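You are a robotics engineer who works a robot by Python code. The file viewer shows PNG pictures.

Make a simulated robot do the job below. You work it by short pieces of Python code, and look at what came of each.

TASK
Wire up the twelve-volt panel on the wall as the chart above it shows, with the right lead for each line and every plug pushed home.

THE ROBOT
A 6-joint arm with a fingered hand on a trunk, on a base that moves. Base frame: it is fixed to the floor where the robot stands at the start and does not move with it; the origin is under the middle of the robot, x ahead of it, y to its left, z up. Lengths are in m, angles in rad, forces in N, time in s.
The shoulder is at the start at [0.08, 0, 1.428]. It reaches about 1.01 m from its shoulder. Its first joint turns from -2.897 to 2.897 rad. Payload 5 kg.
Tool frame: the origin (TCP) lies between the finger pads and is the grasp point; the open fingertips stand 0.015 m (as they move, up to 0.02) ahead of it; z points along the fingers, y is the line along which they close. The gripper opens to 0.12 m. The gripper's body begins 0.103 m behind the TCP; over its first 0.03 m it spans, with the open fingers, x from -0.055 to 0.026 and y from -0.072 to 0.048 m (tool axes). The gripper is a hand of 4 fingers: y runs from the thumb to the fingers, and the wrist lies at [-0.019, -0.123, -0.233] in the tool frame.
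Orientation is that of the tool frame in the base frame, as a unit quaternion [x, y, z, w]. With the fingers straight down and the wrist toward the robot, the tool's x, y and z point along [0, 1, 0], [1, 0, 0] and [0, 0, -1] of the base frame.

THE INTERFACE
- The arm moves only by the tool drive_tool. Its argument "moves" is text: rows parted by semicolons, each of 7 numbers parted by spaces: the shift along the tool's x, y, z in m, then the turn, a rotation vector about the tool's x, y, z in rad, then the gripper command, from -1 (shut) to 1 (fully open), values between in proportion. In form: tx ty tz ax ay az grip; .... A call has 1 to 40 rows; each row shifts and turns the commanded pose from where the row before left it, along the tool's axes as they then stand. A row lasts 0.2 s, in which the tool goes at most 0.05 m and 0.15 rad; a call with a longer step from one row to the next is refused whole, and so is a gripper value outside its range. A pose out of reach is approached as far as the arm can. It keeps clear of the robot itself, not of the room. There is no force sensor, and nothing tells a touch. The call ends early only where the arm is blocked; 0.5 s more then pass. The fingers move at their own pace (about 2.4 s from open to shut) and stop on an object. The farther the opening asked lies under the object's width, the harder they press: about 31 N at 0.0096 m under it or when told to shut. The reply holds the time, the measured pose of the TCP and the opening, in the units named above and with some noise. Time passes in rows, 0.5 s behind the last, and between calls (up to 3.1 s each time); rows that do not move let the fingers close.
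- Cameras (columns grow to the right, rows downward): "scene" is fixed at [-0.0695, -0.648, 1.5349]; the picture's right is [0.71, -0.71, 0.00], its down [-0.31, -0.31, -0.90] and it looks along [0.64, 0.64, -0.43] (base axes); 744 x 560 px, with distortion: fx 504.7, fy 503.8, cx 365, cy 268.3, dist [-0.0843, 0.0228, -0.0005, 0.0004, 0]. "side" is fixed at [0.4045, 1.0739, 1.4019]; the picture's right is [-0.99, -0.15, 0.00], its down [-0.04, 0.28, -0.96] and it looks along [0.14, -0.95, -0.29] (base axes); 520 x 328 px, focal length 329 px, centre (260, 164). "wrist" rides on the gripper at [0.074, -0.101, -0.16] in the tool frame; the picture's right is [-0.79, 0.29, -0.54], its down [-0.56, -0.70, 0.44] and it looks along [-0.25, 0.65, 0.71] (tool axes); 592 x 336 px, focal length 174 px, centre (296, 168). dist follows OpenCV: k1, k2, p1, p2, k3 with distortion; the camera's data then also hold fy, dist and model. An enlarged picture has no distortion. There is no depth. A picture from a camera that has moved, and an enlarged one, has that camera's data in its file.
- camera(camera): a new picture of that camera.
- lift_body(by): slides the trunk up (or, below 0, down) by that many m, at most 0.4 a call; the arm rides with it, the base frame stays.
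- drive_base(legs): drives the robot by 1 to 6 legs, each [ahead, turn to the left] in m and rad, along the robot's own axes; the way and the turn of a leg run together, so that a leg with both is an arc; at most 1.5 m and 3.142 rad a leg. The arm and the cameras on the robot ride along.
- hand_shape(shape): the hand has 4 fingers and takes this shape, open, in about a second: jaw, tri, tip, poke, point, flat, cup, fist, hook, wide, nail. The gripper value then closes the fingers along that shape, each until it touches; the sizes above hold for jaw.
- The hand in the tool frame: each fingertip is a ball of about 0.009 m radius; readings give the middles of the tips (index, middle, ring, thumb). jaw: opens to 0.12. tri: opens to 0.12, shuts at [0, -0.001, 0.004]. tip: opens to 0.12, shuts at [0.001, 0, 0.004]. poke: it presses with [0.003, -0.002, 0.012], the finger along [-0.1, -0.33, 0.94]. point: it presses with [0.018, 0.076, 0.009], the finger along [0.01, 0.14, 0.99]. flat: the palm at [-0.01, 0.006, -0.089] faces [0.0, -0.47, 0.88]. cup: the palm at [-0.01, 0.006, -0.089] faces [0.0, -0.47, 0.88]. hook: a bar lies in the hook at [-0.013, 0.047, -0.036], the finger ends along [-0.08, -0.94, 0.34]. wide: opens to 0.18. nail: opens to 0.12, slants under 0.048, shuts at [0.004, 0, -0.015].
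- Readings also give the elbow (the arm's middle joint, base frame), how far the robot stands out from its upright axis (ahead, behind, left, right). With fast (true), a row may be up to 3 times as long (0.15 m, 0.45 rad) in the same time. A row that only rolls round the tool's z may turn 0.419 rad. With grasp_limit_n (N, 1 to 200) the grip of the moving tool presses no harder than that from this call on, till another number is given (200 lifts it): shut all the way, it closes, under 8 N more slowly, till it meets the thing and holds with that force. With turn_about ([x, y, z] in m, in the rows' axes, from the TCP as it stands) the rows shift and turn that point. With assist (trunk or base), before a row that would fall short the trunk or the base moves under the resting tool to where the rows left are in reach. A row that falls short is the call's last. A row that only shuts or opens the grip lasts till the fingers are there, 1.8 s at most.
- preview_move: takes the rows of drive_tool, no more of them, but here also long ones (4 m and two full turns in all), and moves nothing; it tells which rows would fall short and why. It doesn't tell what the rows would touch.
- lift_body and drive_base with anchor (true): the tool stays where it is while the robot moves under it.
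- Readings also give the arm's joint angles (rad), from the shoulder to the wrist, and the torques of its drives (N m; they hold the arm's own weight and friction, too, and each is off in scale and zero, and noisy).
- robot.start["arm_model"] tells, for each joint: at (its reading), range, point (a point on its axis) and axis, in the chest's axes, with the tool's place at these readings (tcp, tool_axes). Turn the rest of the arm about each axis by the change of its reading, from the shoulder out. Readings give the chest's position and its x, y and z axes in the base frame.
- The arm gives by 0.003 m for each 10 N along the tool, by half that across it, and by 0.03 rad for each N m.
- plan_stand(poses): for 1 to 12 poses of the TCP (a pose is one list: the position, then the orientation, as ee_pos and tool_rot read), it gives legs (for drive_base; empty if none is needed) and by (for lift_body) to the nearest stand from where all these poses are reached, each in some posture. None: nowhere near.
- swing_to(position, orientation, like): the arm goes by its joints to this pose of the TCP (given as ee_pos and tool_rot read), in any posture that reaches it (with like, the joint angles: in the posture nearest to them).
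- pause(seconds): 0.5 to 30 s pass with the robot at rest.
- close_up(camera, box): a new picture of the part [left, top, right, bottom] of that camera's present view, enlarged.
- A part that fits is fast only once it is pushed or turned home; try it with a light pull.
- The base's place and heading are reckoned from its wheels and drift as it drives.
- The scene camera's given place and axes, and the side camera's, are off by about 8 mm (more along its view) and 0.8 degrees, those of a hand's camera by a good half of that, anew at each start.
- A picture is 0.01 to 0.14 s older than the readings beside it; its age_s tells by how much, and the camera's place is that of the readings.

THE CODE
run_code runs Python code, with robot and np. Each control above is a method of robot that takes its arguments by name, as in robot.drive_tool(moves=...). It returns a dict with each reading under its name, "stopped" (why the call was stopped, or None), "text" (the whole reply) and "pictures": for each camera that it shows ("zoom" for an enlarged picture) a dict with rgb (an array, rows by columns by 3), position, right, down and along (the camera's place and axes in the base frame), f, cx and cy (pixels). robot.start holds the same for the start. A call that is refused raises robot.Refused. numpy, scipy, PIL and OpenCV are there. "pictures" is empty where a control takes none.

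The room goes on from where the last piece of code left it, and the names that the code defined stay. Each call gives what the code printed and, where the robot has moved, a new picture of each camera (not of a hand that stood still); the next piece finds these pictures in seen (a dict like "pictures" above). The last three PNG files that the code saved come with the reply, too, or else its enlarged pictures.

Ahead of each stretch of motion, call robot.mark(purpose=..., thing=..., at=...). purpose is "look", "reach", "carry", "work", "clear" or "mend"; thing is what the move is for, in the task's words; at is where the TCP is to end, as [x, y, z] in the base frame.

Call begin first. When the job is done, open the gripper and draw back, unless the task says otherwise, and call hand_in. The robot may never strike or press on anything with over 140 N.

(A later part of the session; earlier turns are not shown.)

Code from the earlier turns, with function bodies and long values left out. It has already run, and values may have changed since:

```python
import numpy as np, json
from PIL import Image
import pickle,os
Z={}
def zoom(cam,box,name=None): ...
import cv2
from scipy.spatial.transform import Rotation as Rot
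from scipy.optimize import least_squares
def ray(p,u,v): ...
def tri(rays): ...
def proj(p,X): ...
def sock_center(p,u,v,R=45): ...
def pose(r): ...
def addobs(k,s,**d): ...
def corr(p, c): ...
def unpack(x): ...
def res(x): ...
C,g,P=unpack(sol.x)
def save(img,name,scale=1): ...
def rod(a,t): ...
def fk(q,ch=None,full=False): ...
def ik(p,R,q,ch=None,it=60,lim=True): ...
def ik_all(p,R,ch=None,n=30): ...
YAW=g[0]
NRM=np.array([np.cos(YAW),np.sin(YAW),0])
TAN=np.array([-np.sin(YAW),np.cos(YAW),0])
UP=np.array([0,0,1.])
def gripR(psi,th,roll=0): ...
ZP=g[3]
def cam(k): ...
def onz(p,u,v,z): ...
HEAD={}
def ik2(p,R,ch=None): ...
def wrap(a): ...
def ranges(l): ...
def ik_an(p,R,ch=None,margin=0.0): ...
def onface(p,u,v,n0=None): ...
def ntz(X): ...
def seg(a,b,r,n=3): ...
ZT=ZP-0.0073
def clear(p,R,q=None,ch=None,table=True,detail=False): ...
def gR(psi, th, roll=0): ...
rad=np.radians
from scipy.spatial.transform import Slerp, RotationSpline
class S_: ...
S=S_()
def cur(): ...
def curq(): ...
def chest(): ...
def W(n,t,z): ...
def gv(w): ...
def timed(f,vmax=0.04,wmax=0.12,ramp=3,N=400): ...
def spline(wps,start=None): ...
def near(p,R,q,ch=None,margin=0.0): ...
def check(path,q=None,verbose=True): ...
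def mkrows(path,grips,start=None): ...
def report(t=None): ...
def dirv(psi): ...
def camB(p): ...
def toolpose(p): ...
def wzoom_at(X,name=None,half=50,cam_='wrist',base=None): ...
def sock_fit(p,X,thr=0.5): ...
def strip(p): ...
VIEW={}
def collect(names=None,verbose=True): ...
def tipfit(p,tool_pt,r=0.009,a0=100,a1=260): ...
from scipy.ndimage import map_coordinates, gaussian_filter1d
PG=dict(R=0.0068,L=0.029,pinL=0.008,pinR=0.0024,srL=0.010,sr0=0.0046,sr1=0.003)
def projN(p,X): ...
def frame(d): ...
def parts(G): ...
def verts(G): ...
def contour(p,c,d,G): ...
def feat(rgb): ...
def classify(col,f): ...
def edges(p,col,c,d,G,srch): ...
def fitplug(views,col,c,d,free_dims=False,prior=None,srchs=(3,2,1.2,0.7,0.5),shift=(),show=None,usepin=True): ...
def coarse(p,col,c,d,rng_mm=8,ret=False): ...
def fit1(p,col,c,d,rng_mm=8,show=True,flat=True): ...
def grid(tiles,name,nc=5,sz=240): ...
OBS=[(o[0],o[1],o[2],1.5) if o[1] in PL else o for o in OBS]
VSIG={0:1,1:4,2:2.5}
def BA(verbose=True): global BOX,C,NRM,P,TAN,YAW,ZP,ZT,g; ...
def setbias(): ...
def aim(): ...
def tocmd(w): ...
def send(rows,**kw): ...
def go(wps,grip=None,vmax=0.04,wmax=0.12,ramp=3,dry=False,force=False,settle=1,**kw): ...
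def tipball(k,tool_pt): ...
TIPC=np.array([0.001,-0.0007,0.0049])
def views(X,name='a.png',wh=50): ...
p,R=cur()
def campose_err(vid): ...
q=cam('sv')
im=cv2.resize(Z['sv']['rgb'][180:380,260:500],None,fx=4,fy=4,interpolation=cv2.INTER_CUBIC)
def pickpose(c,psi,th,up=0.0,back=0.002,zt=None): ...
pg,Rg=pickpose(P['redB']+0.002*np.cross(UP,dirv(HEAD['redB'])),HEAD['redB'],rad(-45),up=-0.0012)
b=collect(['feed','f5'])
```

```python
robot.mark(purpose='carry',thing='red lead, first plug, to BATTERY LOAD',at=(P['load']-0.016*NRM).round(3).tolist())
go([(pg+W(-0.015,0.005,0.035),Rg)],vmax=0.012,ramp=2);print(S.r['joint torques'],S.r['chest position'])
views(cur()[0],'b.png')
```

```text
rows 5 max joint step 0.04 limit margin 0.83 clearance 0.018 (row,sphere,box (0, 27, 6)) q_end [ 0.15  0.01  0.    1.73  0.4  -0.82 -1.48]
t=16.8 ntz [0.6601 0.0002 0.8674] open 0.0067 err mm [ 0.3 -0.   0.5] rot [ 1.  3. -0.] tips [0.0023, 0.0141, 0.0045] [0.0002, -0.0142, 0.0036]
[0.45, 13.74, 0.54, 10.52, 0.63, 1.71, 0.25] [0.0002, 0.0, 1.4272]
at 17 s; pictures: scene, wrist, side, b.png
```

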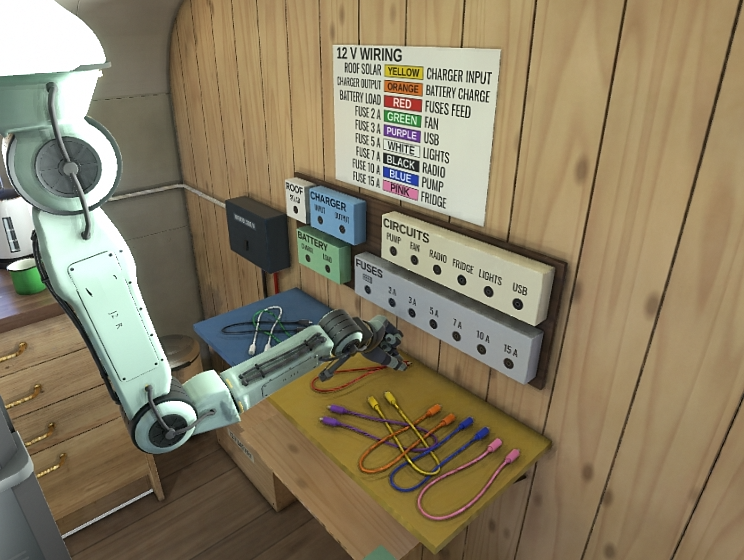

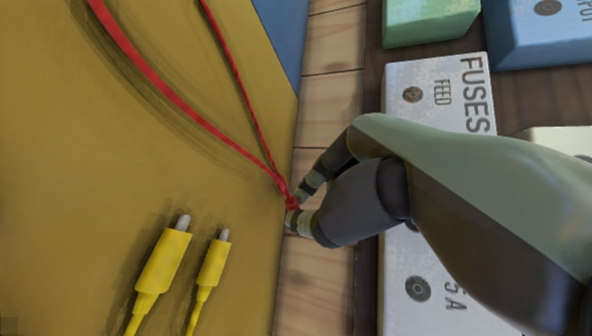

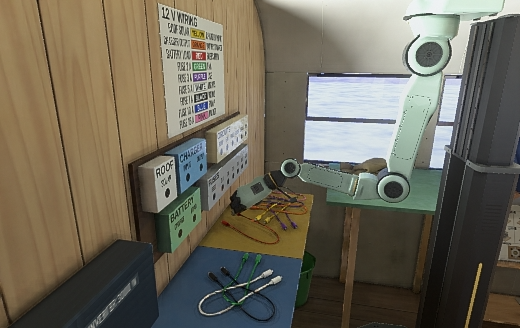

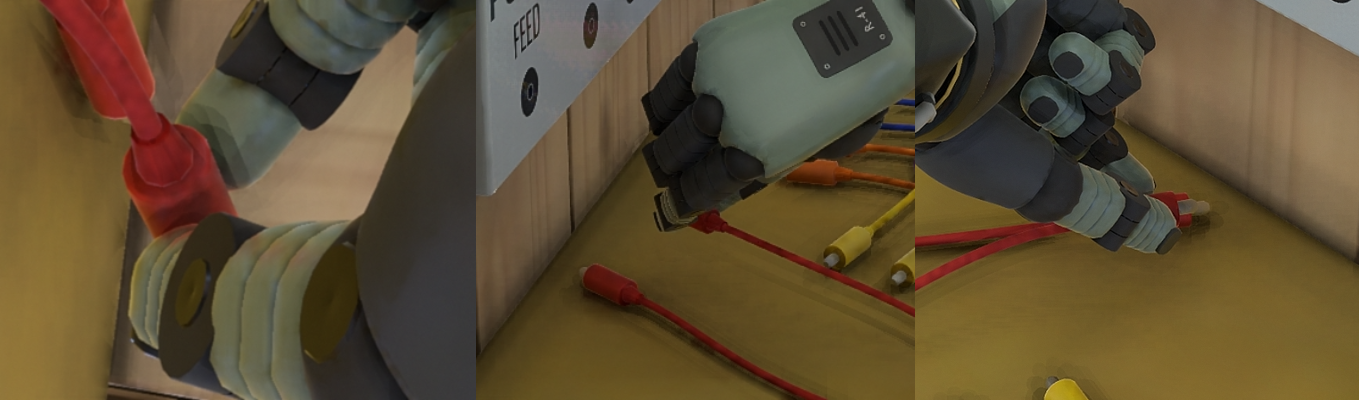

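```python
def dtool(th): return np.array([np.sign(th)*np.cos(th),0,abs(np.sin(th))])
S.th=rad(-45);S.dt=dtool(S.th);S.ct=TIPC+0.002*S.dt+Rg.T@np.array([0,0,-0.002])
TIPL=PG['L']/2+PG['pinL']
def rotto(a,b):
    v=np.cross(a,b);s=np.linalg.norm(v)
    return np.eye(3) if s<1e-9 else rod(v,np.arctan2(s,a@b))
def inspose(n,gap,roll=0.0,R=None):
    """pin tip 'gap' in front of the face"""
    R=gR(YAW,S.th,roll) if R is None else R
    R=rotto(R@S.dt,NRM)@R
    return P[n]-(gap+TIPL)*NRM-R@S.ct,R
setbias()
t1=inspose('load',0.012)
go([(W(0.61,0.06,0.94),Slerp([0,1],Rot.from_matrix([Rg,t1[1]]))(0.3).as_matrix()),(t1[0]+W(-0.04,-0.05,0.0),t1[1]),t1],vmax=0.035,settle=2)
b=collect(['solar','cin','cout','charge','load','feed','f2','pump']);print(toolpose(b)[0],cur()[0],S.r['chest position'])
views(cur()[0]+0.015*NRM,'a.png')
```

```text
rows 13 max joint step 0.10 limit margin 0.51 clearance 0.023 (row,sphere,box (0, 30, 0)) q_end [-0.34  0.26  0.    1.8   0.37 -1.15 -1.43]
t=20.2 ntz [0.6529 0.3102 0.991 ] open 0.0072 err mm [0.2 1.4 0.5] rot [ 1.  1. -4.] tips [0.0023, 0.0141, 0.0045] [0.0002, -0.0132, 0.0036]
view 7 []
[0.6729 0.2632 0.9921] [0.6722 0.2658 0.991 ] [0.0001, 0.0001, 1.4272]
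at 20 s; pictures: scene, wrist, side, a.png
```

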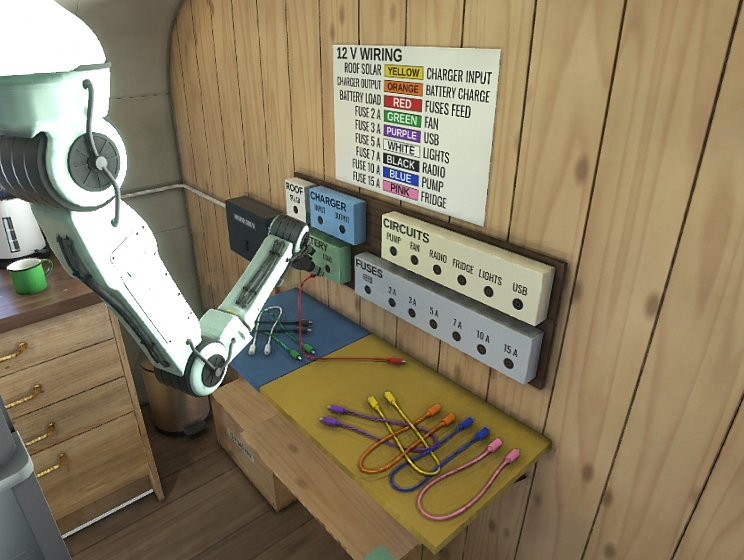

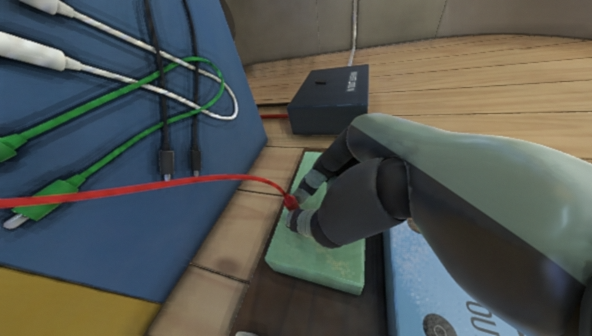

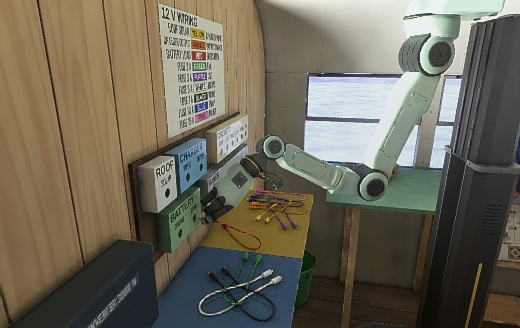

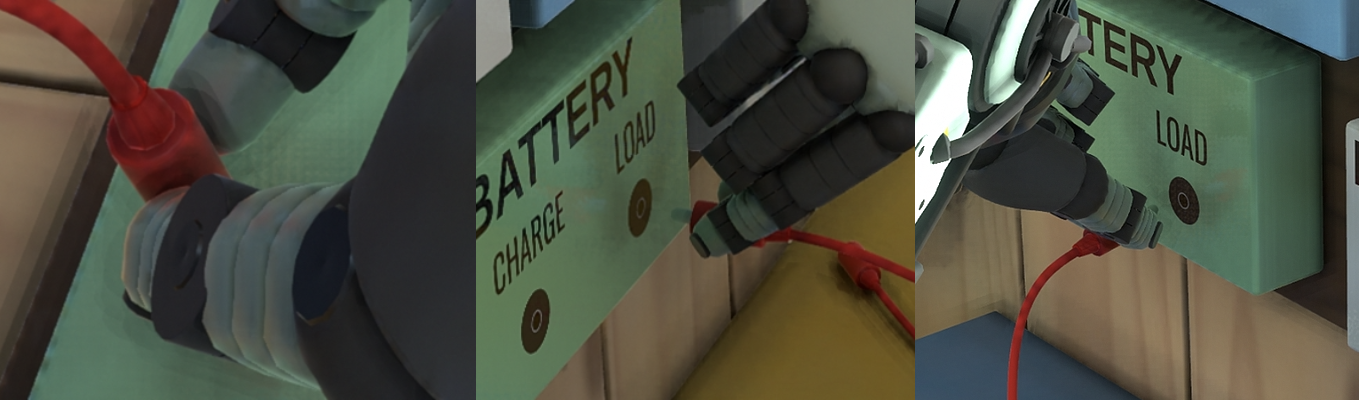

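```python
def occl():
    ft=np.array(S.r['fingertips']);i,m,r_,t=ft;k=max(0,i[1]-0.0141)
    L=seg(t,[0.0,t[1]-0.007,-0.018],.0105,4)+[(np.array([0.0,t[1]-0.007,-0.018]),.0135)]+seg([0.0,t[1]-0.007,-0.018],[0.001,-0.033,-0.055],.012,5)+seg([0.001,-0.033,-0.058],[0,-0.04,-0.11],.017,4)
    L+=seg(i,[0.003,i[1]+0.013,-0.010],.0088,4)+[(np.array([0.003,i[1]+0.013,-0.010]),.0115)]+seg([0.003,i[1]+0.013,-0.010],[0.005,0.038,-0.034],.0105,4)+seg([0.005,0.038,-0.034],[0.008,0.036,-0.088],.011,5)
    L+=seg([-0.014,0.04,-0.033],[-0.0136,0.009,-0.029],.011,4)+seg([-0.0136,0.009,-0.029],m,.0095,3)+seg([-0.036,0.036,-0.04],[-0.034,0.003,-0.043],.011,4)+seg([-0.034,0.003,-0.043],r_,.0095,3)
    return np.array([l[0] for l in L]),np.array([l[1] for l in L])
def setocc(v,c,tp):
    OC,OR=occl();X=tp[0]+OC@tp[1].T;dep=(X-v['position'])@v['along'];dc=(c-v['position'])@v['along']
    keep=dep<dc+0.002;v['_occ']=(projN(v,X[keep]),(OR[keep]+0.0008)*v['f']/dep[keep]);return v
_contour0=contour
def contour(p,c,d,G):
    con,pm=_contour0(p,c,d,G)
    if '_occ' in p and len(p['_occ'][1]):
        U,Rr=p['_occ'];con=[k for k in con if (np.linalg.norm(U-k[4],axis=1)>Rr).all()]
    return con,pm
def overlay(vs,c,d,name,sock=None,h=30,sz=500):
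    tiles=[]
    for v in vs:
        pm=v['f']/((c-v['position'])@v['along'])/1000;uv=projN(v,c+0.008*d)[0];sc=sz/(2*h*pm)
        M=np.array([[sc,0,sz/2-(uv[0]-.5)*sc],[0,sc,sz/2-(uv[1]-.5)*sc]]);im=cv2.warpAffine(v['rgb'],M,(sz,sz),flags=cv2.INTER_CUBIC)
        im=(255*(im/255.)**0.75).astype(np.uint8)
        T=lambda x:tuple(((x-uv)*sc+sz/2).round().astype(int).tolist())
        for k in contour(v,c,d,PG)[0]: cv2.circle(im,T(k[4]),1,(0,255,255),-1)
        if sock is not None: cv2.drawMarker(im,T(projN(v,P[sock])[0]),(255,255,0),cv2.MARKER_CROSS,9,1)
        tiles.append(im)
    save(np.hstack(tiles),name)
tp=toolpose(Z['wv']);c0=tp[0]+tp[1]@S.ct;d0=tp[1]@S.dt
vs=[setocc(cam(k),c0,tp) for k in ('wv','dv','sv')]
overlay(vs,c0,d0,'a.png','load')
f=fitplug(vs,'red',c0,d0,srchs=(2.5,1.5,1,0.6),shift=(0,),prior=lambda c,d:[*((c-c0)/0.004),*((d-d0)/0.2)])
print(ntz(f['c']-c0),ntz(f['d']),f['n'],f['sd'],f['offs'],'tip-sock',ntz(f['c']+TIPL*f['d']-P['load']))
vs[0]['cx']+=f['offs'][0,0]*5;vs[0]['cy']+=f['offs'][0,1]*5
overlay(vs,f['c'],f['d'],'b.png','load')
```

```text
[ 0.0003 -0.0041 -0.    ] [ 0.9793 -0.1687 -0.112 ] [23, 10, 17] [0.3359 0.6076 0.3406 1.1135 0.5274] [[-3.6069 -0.1222]
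 [ 0.0007 -0.0003]
 [ 0.0006 -0.0022]] tip-sock [-0.0111 -0.0091 -0.001 ]
at 20 s; pictures: a.png, b.png
```

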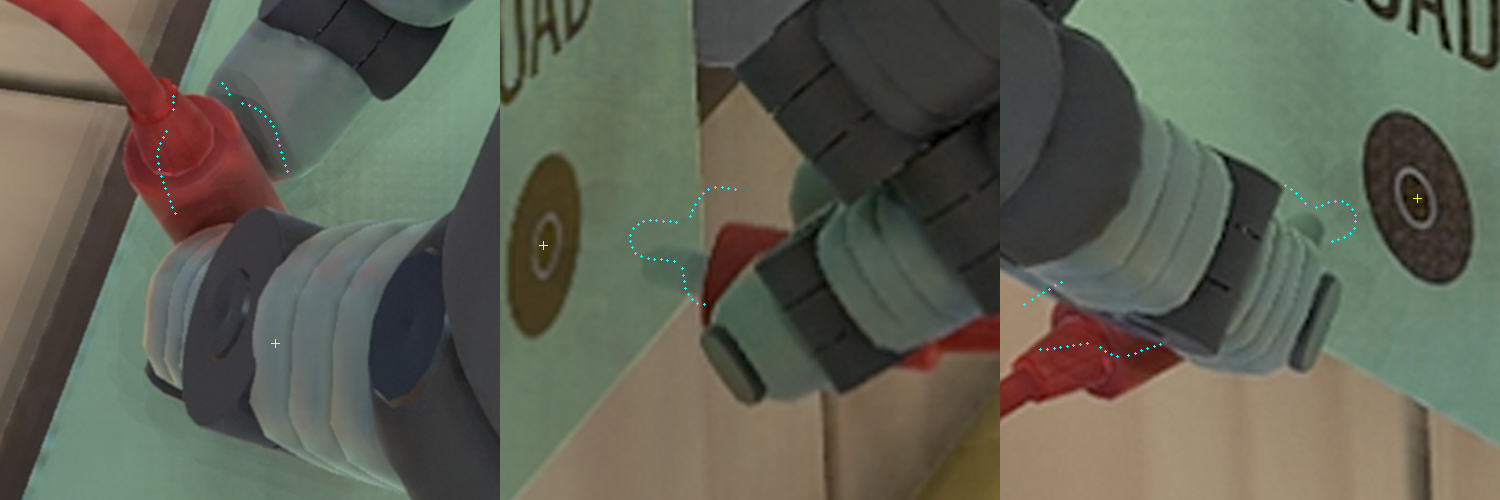

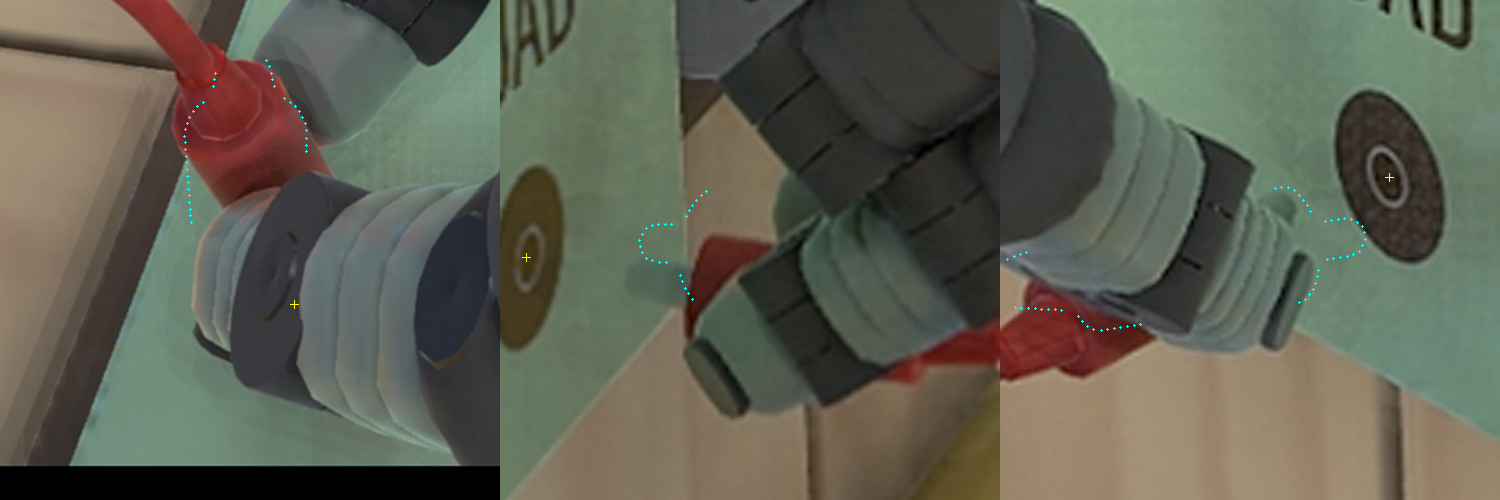

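```python
from scipy.ndimage import distance_transform_edt as edt
def sdf(v,col):
    if '_f' not in v: v['_f']=feat(v['rgb'])
    H,Wd=v['rgb'].shape[:2];m=classify(col,v['_f'].reshape(-1,4)).reshape(H,Wd)
    m=cv2.morphologyEx(m.astype(np.uint8),cv2.MORPH_OPEN,np.ones((3,3),np.uint8)).astype(bool)
    return cv2.GaussianBlur((edt(~m)-edt(m)).astype(np.float32),(0,0),1.0),m
def edges(p,col,c,d,G,srch):
    if '_f' not in p: p['_f']=feat(p['rgb'])
    con,pxmm=contour(p,c,d,G); H,Wd=p['rgb'].shape[:2]
    if not con: return [],pxmm
    sp=max(2.0,srch*pxmm); ss=np.arange(-sp-3,sp+3.01,0.5); out=[]
    pts=np.array([k[4] for k in con])[:,None]+ss[None,:,None]*np.array([k[5] for k in con])[:,None]
    F=np.stack([map_coordinates(p['_f'][...,j],[pts[...,1]-.5,pts[...,0]-.5],order=1,mode='nearest') for j in range(4)],-1)
    D=gaussian_filter1d(F,1.5,axis=1,order=1)*2
    lw=0.8 if col in('whi','bla','yel') else 0.3
    for k,f,dd,pt in zip(con,F,D,pts):
        if pt.min()<1 or pt[:,0].max()>Wd-1 or pt[:,1].max()>H-1: continue
        if k[0]==2:
            m=np.sqrt((dd[:,:3]**2).sum(1)+(0.8*dd[:,3])**2); ins=np.ones(len(m),bool)
        else:
            dl=dd[:,3] if col!='yel' else np.minimum(dd[:,3],0)
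            m=np.sqrt((dd[:,:3]**2).sum(1)+(lw*dl)**2); ins=classify(col,f)
        m=m*np.roll(ins,5); m[:6]=0;m[-6:]=0
        sc=m*np.exp(-0.5*(ss/sp)**2); j=sc.argmax()
        if m[j]<0.02 or m[j-1]==0 or m[j+1]==0: continue
        w=np.maximum(m[j-2:j+3]-0.5*m[j],0); s=(w*ss[j-2:j+3]).sum()/w.sum()
        out.append(k+(k[4]+s*k[5],))
    return out,pxmm
def heldfit(vs,col,c0,d0,clicks={},sc=0.004,sd_=0.15,sh=1.5,stages=('ch','ch','ch','ch',1.2,0.8,0.5,0.5),ciy=None):
    """vs[0] is the wrist view and may be displaced by a 3D hand error; clicks: view index -> pixel of the pin's end-ball centre"""
    VV=verts(PG);st_=np.r_[0,np.cumsum([len(V) for V in VV])];VV=np.vstack(VV);F0=frame(d0)
    SD=[sdf(v,col)[0] for v in vs];x=np.zeros(8)
    def un(x):
        d=d0+F0[:,1]*x[3]*.03+F0[:,2]*x[4]*.03; return c0+x[:3]*1e-3,d/np.linalg.norm(d),x[5:]*1e-3
    for stg in stages:
        c,d,h=un(x);I=[]
        for j,v in enumerate(vs):
            cc=c-h if j==0 else c
            if stg=='ch': e,pm=contour(v,cc,d,PG);e=[k+(k[4],) for k in e if k[0]<2]
            else: e,pm=edges(v,col,cc,d,PG,stg)
            I.append(None if not e else (VV[[st_[k[0]]+k[1] for k in e]]*(1-np.array([k[3] for k in e])[:,None])+VV[[st_[k[0]]+k[2] for k in e]]*np.array([k[3] for k in e])[:,None],np.array([k[5] for k in e]),np.array([k[6] for k in e]),pm))
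        def ff(x):
            c,d,h=un(x);F=frame(d);out=[]
            for j,(v,i) in enumerate(zip(vs,I)):
                cc=c-h if j==0 else c
                if j in clicks:
                    pm=v['f']/((c-v['position'])@v['along'])/1000
                    out.append((projN(v,cc+(TIPL-PG['pinR'])*d)[0]-clicks[j])/pm/0.2)
                if i is None: continue
                uv=projN(v,cc+i[0]@F.T)
                if stg=='ch': r_=map_coordinates(SD[j],[uv[:,1]-.5,uv[:,0]-.5],order=1,mode='nearest')/i[3];k=1.5
                else: r_=((uv-i[2])*i[1]).sum(1)/i[3];k=0.4*stg
                out.append(np.sign(r_)*k*np.sqrt(np.log1p((r_/k)**2))/(0.8 if stg=='ch' else 0.35))
            return np.concatenate(out+[(c-h-c0)/sc,(d-d0)/sd_,x[5:]/sh]+([[(c-h-c0)@ciy/0.0007]] if ciy is not None else []))
        s=least_squares(ff,x,method='lm',diff_step=None);x=s.x
    c,d,h=un(x);cov=np.linalg.inv(s.jac.T@s.jac)
    Jt=np.c_[np.eye(3),F0[:,1]*30*TIPL,F0[:,2]*30*TIPL,np.zeros((3,3))];Bm=np.array([NRM,TAN,UP])
    return dict(c=c,d=d,h=h,n=[0 if i is None else len(i[0]) for i in I],sdtip=np.sqrt(np.diag(Bm@Jt@cov@Jt.T@Bm.T)))
def showfit(vs,f,name,sock):
    v0=dict(vs[0]);v0['position']=v0['position']+f['h'];overlay([v0]+vs[1:],f['c'],f['d'],name,sock)
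    tip=ntz(f['c']+TIPL*f['d']-P[sock])*1000 if sock else None
    print('dir',ntz(f['d']).round(3),'hand err',(ntz(f['h'])*1000).round(1),'n',f['n'],'sd tip',f['sdtip'].round(2),'tip-sock mm',None if tip is None else tip.round(1))
vs=[setocc(cam(k),c0,tp) for k in ('wv','dv','sv')]
f=heldfit(vs,'red',c0,d0,ciy=tp[1][:,1]);showfit(vs,f,'a.png','load');print(tp[1].T@(f['c']-f['h']-tp[0]),S.ct)
```

```text
dir [0.987 0.134 0.085] hand err [-0.9  0.8 -1.1] n [23, 33, 30] sd tip [0.16 0.44 0.24] tip-sock mm [-14.1   3.    0.4]
[ 0.004  -0.0005  0.0078] [ 0.001  -0.0008  0.0077]
at 20 s; pictures: a.png
```

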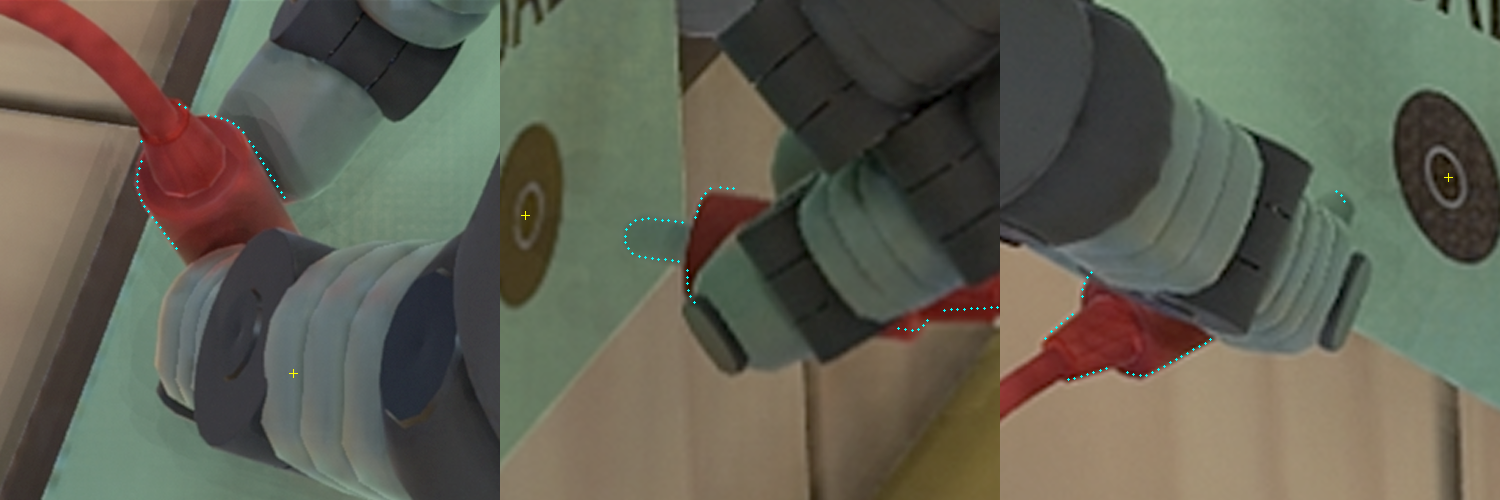

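```python
def store(f,tp):
    S.ct=tp[1].T@(f['c']-f['h']-tp[0]);S.dt=tp[1].T@f['d'];S.f=f;S.fcmd=S.cmd
store(f,tp)
def corrected(n,gap,rot=True):
    """commanded pose that puts the pin tip 'gap' before socket n, from the last fit"""
    f=S.f;Q=rotto(f['d'],NRM) if rot else np.eye(3);tip=f['c']+TIPL*f['d']
    return P[n]-gap*NRM+Q@(S.fcmd[0]-tip),Q@S.fcmd[1]
def goc(wps,**kw):
    S.bias=(np.zeros(3),np.eye(3));return go(wps,**kw)
def measure(col,n,name='a.png',clicks={},use=('wv','dv','sv'),fresh=True,**kw):
    if fresh:
        X=cur()[0]+cur()[1]@(S.ct+0.008*S.dt)
        wzoom_at(X,'wv');wzoom_at(X,'dv',half=43,cam_='side');wzoom_at(X,'sv',half=62,cam_='scene')
    tp=toolpose(Z['wv']);c0=tp[0]+tp[1]@S.ct;d0=tp[1]@S.dt
    vs=[setocc(cam(k),c0,tp) for k in use]
    f=heldfit(vs,col,c0,d0,clicks=clicks,ciy=tp[1][:,1],**kw);showfit(vs,f,name,n);store(f,tp);print('in hand',S.ct*1000,S.dt);S.vs=vs
    return f
goc([corrected('load',0.003)],vmax=0.008,wmax=0.06,ramp=2,settle=2)
f=measure('red','load')
```

```text
rows 4 max joint step 0.07 limit margin 0.77 clearance 0.011 (row,sphere,box (3, 30, 2)) q_end [-0.37  0.31  0.    1.76  0.24 -1.2  -1.23]
t=21.6 ntz [0.663  0.3108 0.9909] open 0.0069 err mm [-1.9  1.4 -1.3] rot [-3.  1. -1.] tips [0.0023, 0.0141, 0.0045] [0.0002, -0.0132, 0.0036]
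dir [ 0.998 -0.046  0.034] hand err [-0.6  0.4 -1.1] n [24, 44, 43] sd tip [0.18 0.23 0.13] tip-sock mm [-2.5  1.2 -1.5]
in hand [ 3.4243 -0.3303  9.1157] [-0.782   0.0884  0.617 ]
at 22 s; pictures: scene, wrist, side, a.png
```

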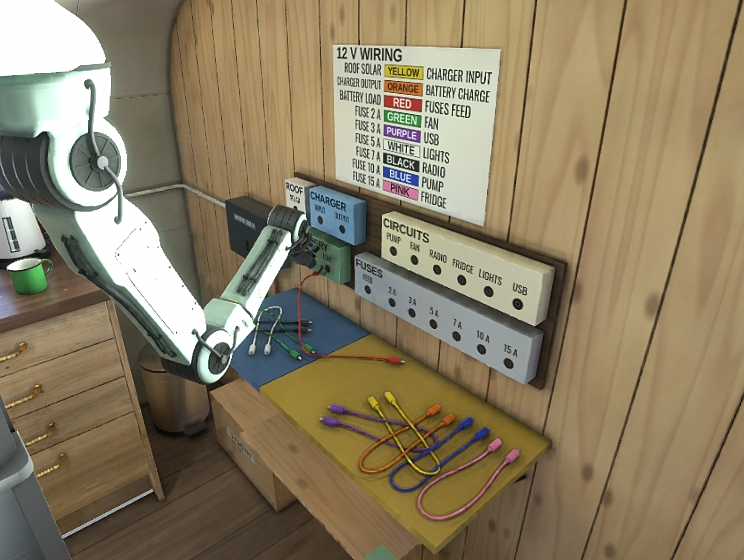

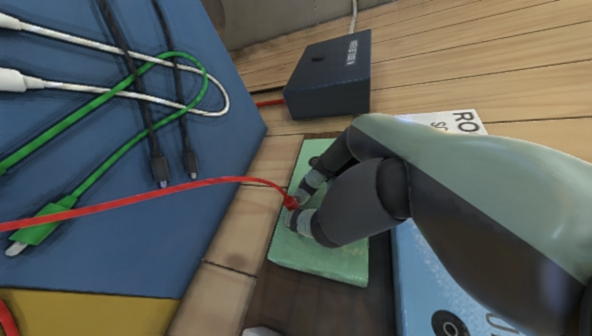

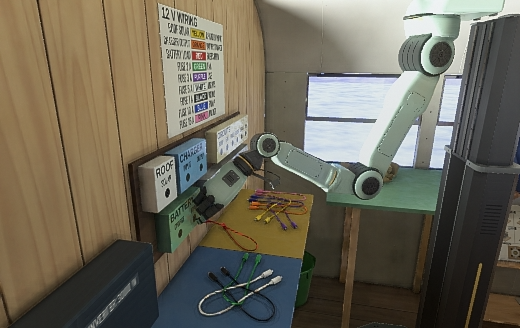

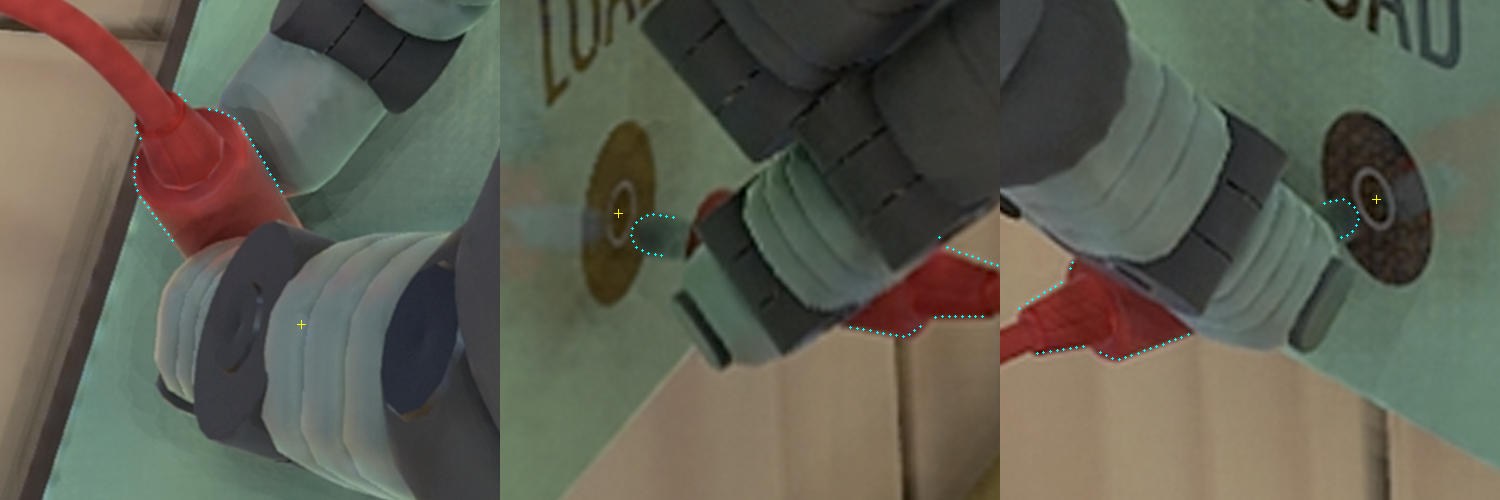

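```python
robot.mark(purpose='work',thing='push red plug home in BATTERY LOAD',at=corrected('load',-0.0093)[0].round(3).tolist())
print(S.r['joint torques'])
goc([corrected('load',0.001,False),corrected('load',-0.0103,False)],vmax=0.003,ramp=1,settle=1)
print(S.r['joint torques'])
f=measure('red','load')
```

```text
[0.41, 19.35, 0.73, 10.71, 0.5, 1.93, 0.19]
rows 5 max joint step 0.01 limit margin 0.80 clearance -0.001 (row,sphere,box (4, 30, 2)) q_end [-0.35  0.34  0.    1.73  0.26 -1.19 -1.24]
NOT OK
Traceback (most recent call last):
  File "code38", line 3, in <module>
    goc([corrected('load',0.001,False),corrected('load',-0.0103,False)],vmax=0.003,ramp=1,settle=1)
    ~~~^^^^^^^^^^^^^^^^^^^^^^^^^^^^^^^^^^^^^^^^^^^^^^^^^^^^^^^^^^^^^^^^^^^^^^^^^^^^^^^^^^^^^^^^^^^^
  File "code37", line 9, in goc
    S.bias=(np.zeros(3),np.eye(3));return go(wps,**kw)
                                          ~~^^^^^^^^^^
  File "code27", line 26, in go
    if not dry: raise RuntimeError('path not ok')
                ^^^^^^^^^^^^^^^^^^^^^^^^^^^^^^^^^
RuntimeError: path not ok
at 22 s; pictures: none, as the robot has not moved
```

```python
def corrected(n,gap,rot=True,tgt=None):
    f=S.f;Q=rotto(f['d'],NRM if tgt is None else tgt/np.linalg.norm(tgt)) if rot else np.eye(3);tip=f['c']+TIPL*f['d']
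    return P[n]-gap*NRM+Q@(S.fcmd[0]-tip),Q@S.fcmd[1]
tg=W(1,0,0.034)
goc([corrected('load',0.001,tgt=tg),corrected('load',-0.0103,tgt=tg)],vmax=0.003,wmax=0.03,ramp=1,settle=1)
print(S.r['joint torques'])
f=measure('red','load')
```

```text
rows 6 max joint step 0.04 limit margin 0.79 clearance 0.000 (row,sphere,box (5, 30, 2)) q_end [-0.34  0.34  0.    1.72  0.31 -1.21 -1.3 ]
t=23.6 ntz [0.6764 0.3069 0.9926] open 0.0001 err mm [-1.3 -0.1 -1.1] rot [-2.  0. -4.] tips [0.0037, 0.0065, 0.0049] [0.0002, -0.0073, 0.0029]
[0.66, 20.42, 0.92, 9.92, 0.56, 1.74, 0.24]
dir [0.994 0.001 0.109] hand err [ 0.4  0.5 -0.4] n [0, 9, 7] sd tip [0.26 0.37 0.47] tip-sock mm [13.5 -1.  -1.1]
in hand [ 3.5989 -0.2167 12.7263] [-0.8249  0.0942  0.5574]
at 24 s; pictures: scene, wrist, side, a.png
```

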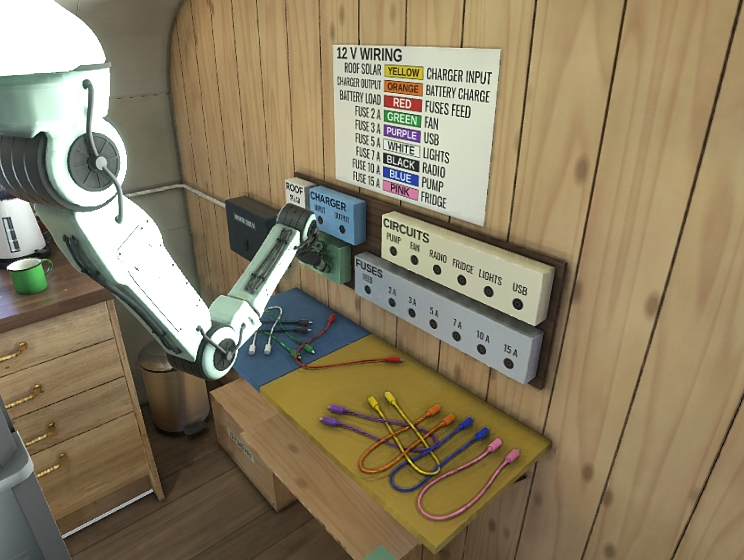

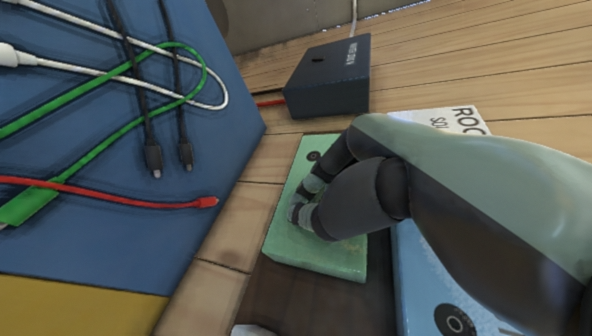

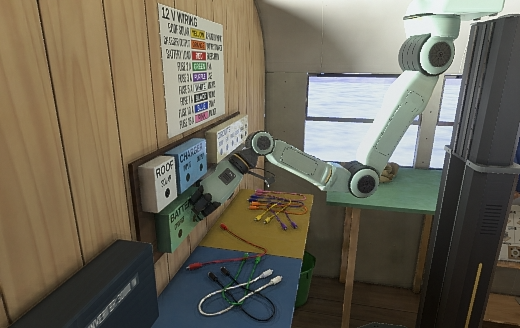

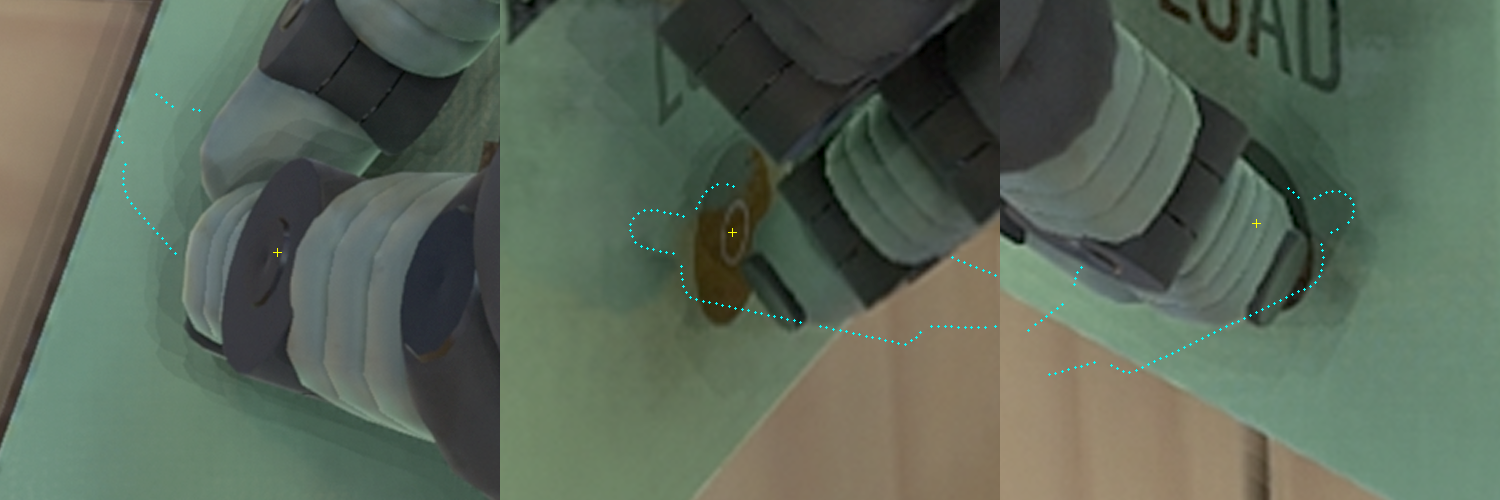

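```python
robot.mark(purpose='mend',thing='red plug that slipped onto the table',at=W(0.66,0.29,0.83).round(3).tolist())
sc0=cam('s_y6b')
def locate(col,uv_pin,uv_back,key=None,camn='scene'):
    """from rough pixels in the full picture -> plug pose on the table"""
    base=robot.camera(camera=camn)['pictures'][camn];bc=corr(base,C['s' if camn=='scene' else 'd' if camn=='side' else 'w'])
    A=onz(bc,*uv_back,ZP);B=onz(bc,*uv_pin,ZP);c=(A+B)/2;d=(B-A)/np.linalg.norm(B-A)
    k={'scene':'sl','side':'dl','wrist':'wl'}[camn];wzoom_at(c,k,half={'scene':62,'side':43,'wrist':55}[camn],cam_=camn,base=base);v=cam(k)
    best=None
    for da in (0,-.2,.2,-.4,.4):
        d2=rod(UP,da)@d;o,s=coarse(v,col,c,d2,10,True)
        if best is None or s>best[0]: best=(s,o,d2)
    c=onz(v,*(projN(v,c)[0]+best[1]-.5),ZP);d=best[2]
    f=fitplug([v],col,c,d,prior=lambda c2,d2:[(c2[2]-ZP)/0.0001,d2[2]/0.005,*((d2-d)/0.2)],srchs=(2,1.5,1,0.6,0.5),show=True)
    psi=np.arctan2(f['d'][1],f['d'][0]);print(col,'ntz',ntz(f['c']),'heading',np.degrees(psi).round(1),f['n'])
    return f['c'],psi,S.tiles[0]
cB,hB,t1_=locate('red',(334,315),(329,322));cA,hA,t2_=locate('red',(402,360),(387,359))
save(np.hstack([t1_,t2_]),'a.png')
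for th in (25,30,35,-35,-45):
    pp,RR=pickpose(cB,hB,rad(th));q=near(pp,RR,curq());print(th,q,clear(pp,RR,table=False))
```

```text
red ntz [0.7026 0.3094 0.8264] heading 33.6 [73]
red ntz [0.6962 0.0536 0.8264] heading -46.6 [91]
25 [-0.5685  0.473   0.      1.0657 -0.7195 -1.1912  1.8529] 0.011917967858981925
30 [-0.5674  0.4231  0.      1.1139 -0.7431 -1.1229  1.9153] 0.01975484472042875
35 [-0.5663  0.3789  0.      1.1462  2.3652  1.0487 -1.1516] 0.023041771223781825
-35 [-0.1408  0.7105  0.      0.6374  0.9151 -1.2855 -2.4625] -0.05168308739912636
-45 [-0.1172  0.5991  0.      0.7707  1.0284 -1.2371 -2.5989] -0.02411799797390851
at 24 s; pictures: a.png
```

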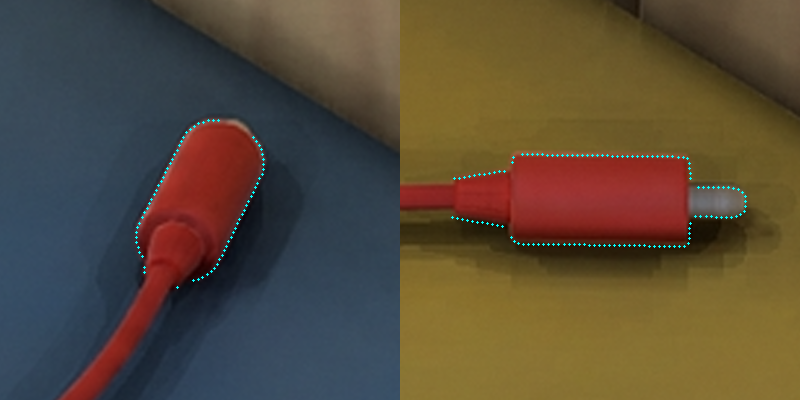

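```python
pg,Rg=pickpose(cB,hB,rad(30))
R1=S.cmd[1];sl=Slerp([0,1],Rot.from_matrix([R1,Rg]))
w1=(W(0.59,0.28,0.99),sl(0.12).as_matrix())
go([(S.cmd[0]-0.03*NRM,R1),w1],settle=0)
S.r=robot.hand_shape(shape='nail');print(S.r['fingertips'],S.r['opening'])
hov=(pg+W(-0.045,-0.02,0.05),Rg)
go([(W(0.57,0.25,0.95),sl(0.6).as_matrix()),hov],grip=gv(0.024),settle=2);print(S.r['text'])
views(cur()[0],'a.png',wh=60)
```

```text
rows 6 max joint step 0.11 limit margin 0.54 clearance 0.011 (row,sphere,box (0, 30, 2)) q_end [-0.39  0.09  0.    2.03  0.17 -1.14 -0.93]
t=25.3 ntz [0.5899 0.2793 0.9886] open 0.0001 err mm [-0.1 -0.7 -1.4] rot [-4. -2. -4.] tips [0.0037, 0.0065, 0.0049] [0.0002, -0.0073, 0.0029]
[[0.0, 0.0647, 0.0043], [-0.0119, -0.004, -0.057], [-0.0327, -0.0069, -0.0666], [-0.0001, -0.0653, 0.0043]] 0.11
rows 21 max joint step 0.17 limit margin 0.49 clearance 0.034 (row,sphere,box (20, 24, 2)) q_end [-0.59  0.29  0.    1.47 -0.7  -1.3   1.78]
t=31.0 ntz [0.6544 0.2851 0.8815] open 0.0245 err mm [ 0.7 -0.6 -1.1] rot [5. 2. 0.] tips [0.0044, 0.0215, -0.0134] [0.0029, -0.0219, -0.0176]
time: 31.0
ee_pos: [0.672, 0.2407, 0.8815]
tool_rot: [0.924, 0.281, 0.251, -0.067]
opening: 0.0245
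shape: nail
fingertips: [[0.0044, 0.0215, -0.0134], [-0.0127, -0.0043, -0.0559], [-0.0328, -0.0076, -0.0654], [0.0029, -0.0219, -0.0176]]
joint angles: [-0.586, 0.283, 0.0, 1.47, -0.693, -1.297, 1.778]
joint torques: [0.59, 18.91, 0.76, 10.34, -1.23, 1.14, 0.08]
elbow: [0.2059, 0.082, 1.0485]
joints allow a turn about the tool's z of: [1.571, -1.047]
trunk travel left (down, up): [-0.707, 0.133]
robot x, y, heading: [0.0015, 0.0034, -0.003]
stands out: [0.704, 0.296, 0.344, 0.338]
chest position: [-0.0, 0.0002, 1.4272]
chest axes: [[1.0, 0.0, 0.0], [0.0, 1.0, -0.0001], [0.0, 0.0001, 1.0]]
at 31 s; pictures: scene, wrist, side, a.png
```

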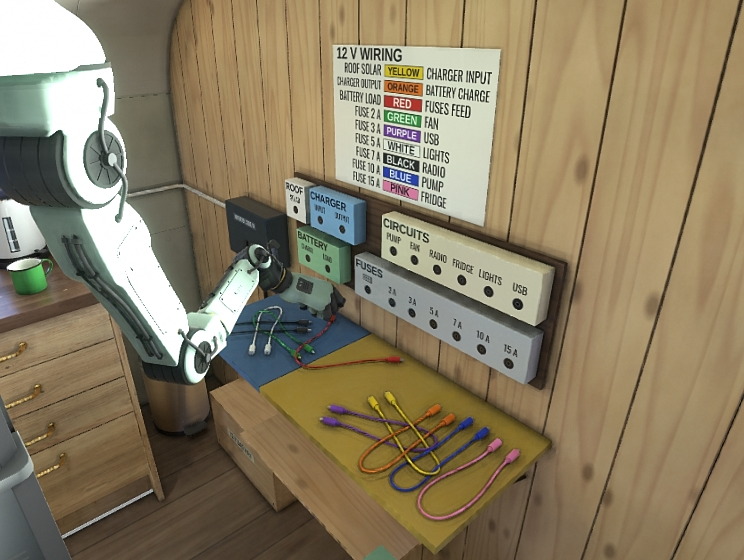

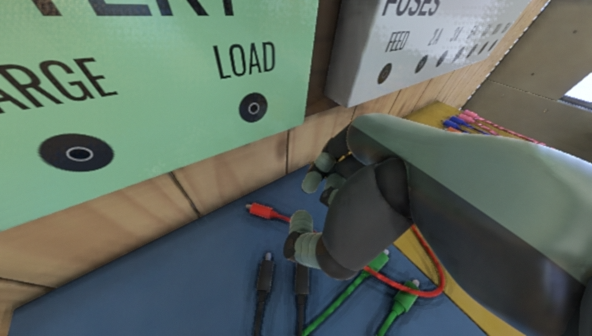

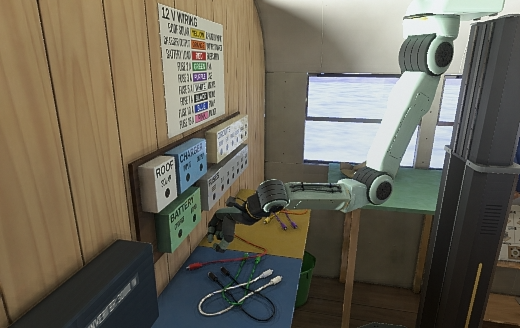

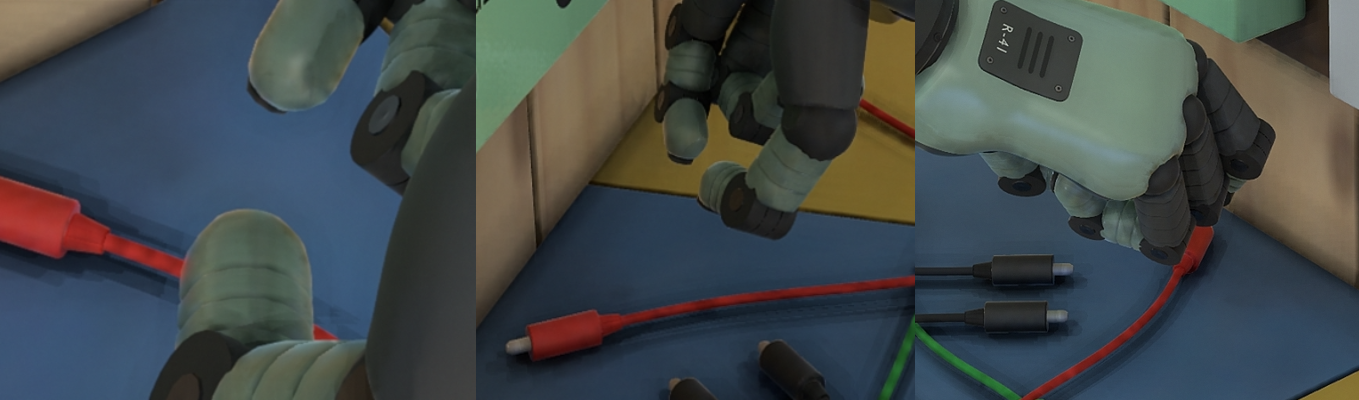

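```python
import glob
fs=sorted(glob.glob('*_zoom.png'));print(len(fs),fs[-22:])
im=Image.open(fs[-1]);print(im.info)
for l in S.log[-6:]: print(l['time'],l['opening'],l['fingertips'][0],l['fingertips'][3],l['ee_pos'])
```

```text
0 []
Traceback (most recent call last):
  File "code42", line 3, in <module>
    im=Image.open(fs[-1]);print(im.info)
                  ~~^^^^
IndexError: list index out of range
at 31 s; pictures: none, as the robot has not moved
```

```python
print(os.getcwd(),os.listdir('.')[:30])
for d_ in os.listdir('.'):
    if os.path.isdir(d_): print(d_,len(os.listdir(d_)),sorted(os.listdir(d_))[-30:])
```

```text
/workdir/runs/start0 ['now.json', '.link', '.new', 'a.png', '.mark', 'c.png', 'yelA.png', '.shown', 'yelB.png', 'printed.txt', 'pics', 'b.png', 'redB.png']
.link 475 ['out22', 'out23', 'out24', 'out25', 'out26', 'out27', 'out28', 'out29', 'out3', 'out30', 'out31', 'out32', 'out33', 'out34', 'out35', 'out36', 'out37', 'out38', 'out39', 'out4', 'out40', 'out41', 'out42', 'out5', 'out6', 'out7', 'out8', 'out9', 'pid', 'up']
.shown 160 ['028_0.jpg', '028_0.png', '029_0.jpg', '029_0.png', '029_1.jpg', '029_1.png', '030_0.jpg', '030_0.png', '031_0.jpg', '031_0.png', '032_0.jpg', '032_0.png', '033_0.jpg', '033_0.png', '034_0.jpg', '034_0.png', '035_0.jpg', '035_0.png', '035_1.jpg', '035_1.png', '036_0.jpg', '036_0.png', '037_0.jpg', '037_0.png', '039_0.jpg', '039_0.png', '040_0.jpg', '040_0.png', '041_0.jpg', '041_0.png']
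pics 432 ['187_side.json', '187_side.png', '187_wrist.json', '187_wrist.png', '188_scene.json', '188_scene.png', '189_zoom.json', '189_zoom.png', '190_scene.json', '190_scene.png', '191_zoom.json', '191_zoom.png', '195_wrist.json', '195_wrist.png', '196_zoom.json', '196_zoom.png', '197_side.json', '197_side.png', '198_zoom.json', '198_zoom.png', '199_scene.json', '199_scene.png', '200_zoom.json', '200_zoom.png', '201_scene.json', '201_scene.png', '201_side.json', '201_side.png', '201_wrist.json', '201_wrist.png']
at 31 s; pictures: none, as the robot has not moved
```

```python
fs=sorted(glob.glob('pics/*_zoom.png'))
def loadpic(fn):
    j=json.load(open(fn.replace('.png','.json')));p={k:(np.array(v) if isinstance(v,list) else v) for k,v in j.items()};p['rgb']=np.array(Image.open(fn).convert('RGB'));return p
for fn in fs[-20:]:
    p=loadpic(fn);print(fn,p['position'],p['f'])
```

```text
pics/155_zoom.png [0.4045 1.0739 1.4019] 1964.2
pics/157_zoom.png [-0.0695 -0.648   1.5349] 3000.6
pics/161_zoom.png [0.5017 0.174  1.0527] 1023.2
pics/162_zoom.png [0.5017 0.174  1.0527] 1023.2
pics/163_zoom.png [0.5017 0.174  1.0527] 1027.6
pics/164_zoom.png [0.5017 0.174  1.0527] 1023.2
pics/166_zoom.png [0.5017 0.174  1.0527] 1023.2
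pics/168_zoom.png [0.4045 1.0739 1.4019] 1991.5
pics/170_zoom.png [-0.0695 -0.648   1.5349] 3015.8
pics/174_zoom.png [0.5081 0.1985 1.0672] 1023.2
pics/176_zoom.png [0.4045 1.0739 1.4019] 1991.5
pics/178_zoom.png [-0.0695 -0.648   1.5349] 3015.8
pics/182_zoom.png [0.5234 0.1873 1.0679] 1023.2
pics/184_zoom.png [0.4045 1.0739 1.4019] 1991.5
pics/186_zoom.png [-0.0695 -0.648   1.5349] 3017.9
pics/189_zoom.png [-0.0695 -0.648   1.5349] 3002.9
pics/191_zoom.png [-0.0695 -0.648   1.5349] 2983.1
pics/196_zoom.png [0.6015 0.3171 1.0549] 845.3
pics/198_zoom.png [0.4045 1.0739 1.4019] 1991.5
pics/200_zoom.png [-0.0695 -0.648   1.5349] 3009.3
at 31 s; pictures: none, as the robot has not moved
```

```python
def tipover(ps,tp,tips,name,ct=None,dt=None,sz=500,h=28):
    tiles=[]
    for v in ps:
        c=tp[0]+tp[1]@((np.array(tips[0])+np.array(tips[-1]))/2)
        pm=v['f']/((c-v['position'])@v['along'])/1000;uv=projN(v,c)[0];sc=sz/(2*h*pm)
        M=np.array([[sc,0,sz/2-(uv[0]-.5)*sc],[0,sc,sz/2-(uv[1]-.5)*sc]]);im=cv2.warpAffine(v['rgb'],M,(sz,sz),flags=cv2.INTER_CUBIC);im=(255*(im/255.)**0.7).astype(np.uint8)
        T=lambda x:tuple(((x-uv)*sc+sz/2).round().astype(int).tolist())
        for t in tips:
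            X=tp[0]+tp[1]@np.array(t);cv2.circle(im,T(projN(v,X)[0]),int(0.009*v['f']/((X-v['position'])@v['along'])*sc),(255,255,0),1)
        if ct is not None:
            for k in _contour0(v,tp[0]+tp[1]@ct,tp[1]@dt,PG)[0]: cv2.circle(im,T(k[4]),1,(0,255,255),-1)
        tiles.append(im)
    save(np.hstack(tiles),name)
def L3(*ns): return [corr(loadpic(f'pics/{n}_zoom.png'),C[c]) for n,c in zip(ns,'wds')]
tp=toolpose(loadpic('pics/166_zoom.png'));tp=(tp[0]+W(-0.0009,0.0008,-0.0011),tp[1])
tipover(L3(166,168,170),tp,[[0.0023, 0.0141, 0.0045],[0.0002, -0.0132, 0.0036]],'a.png',np.array([0.004,-0.0005,0.0078]),np.array([-0.762,0.134,0.64]))
tp=toolpose(loadpic('pics/182_zoom.png'))
tipover(L3(182,184,186),tp,[[0.0037, 0.0065, 0.0049],[0.0002, -0.0073, 0.0029]],'b.png')
tp=toolpose(loadpic('pics/196_zoom.png'))
tipover(L3(196,198,200),tp,[S.r['fingertips'][0],S.r['fingertips'][3]],'c.png',h=45)
```

```text
at 31 s; pictures: a.png, b.png, c.png
```

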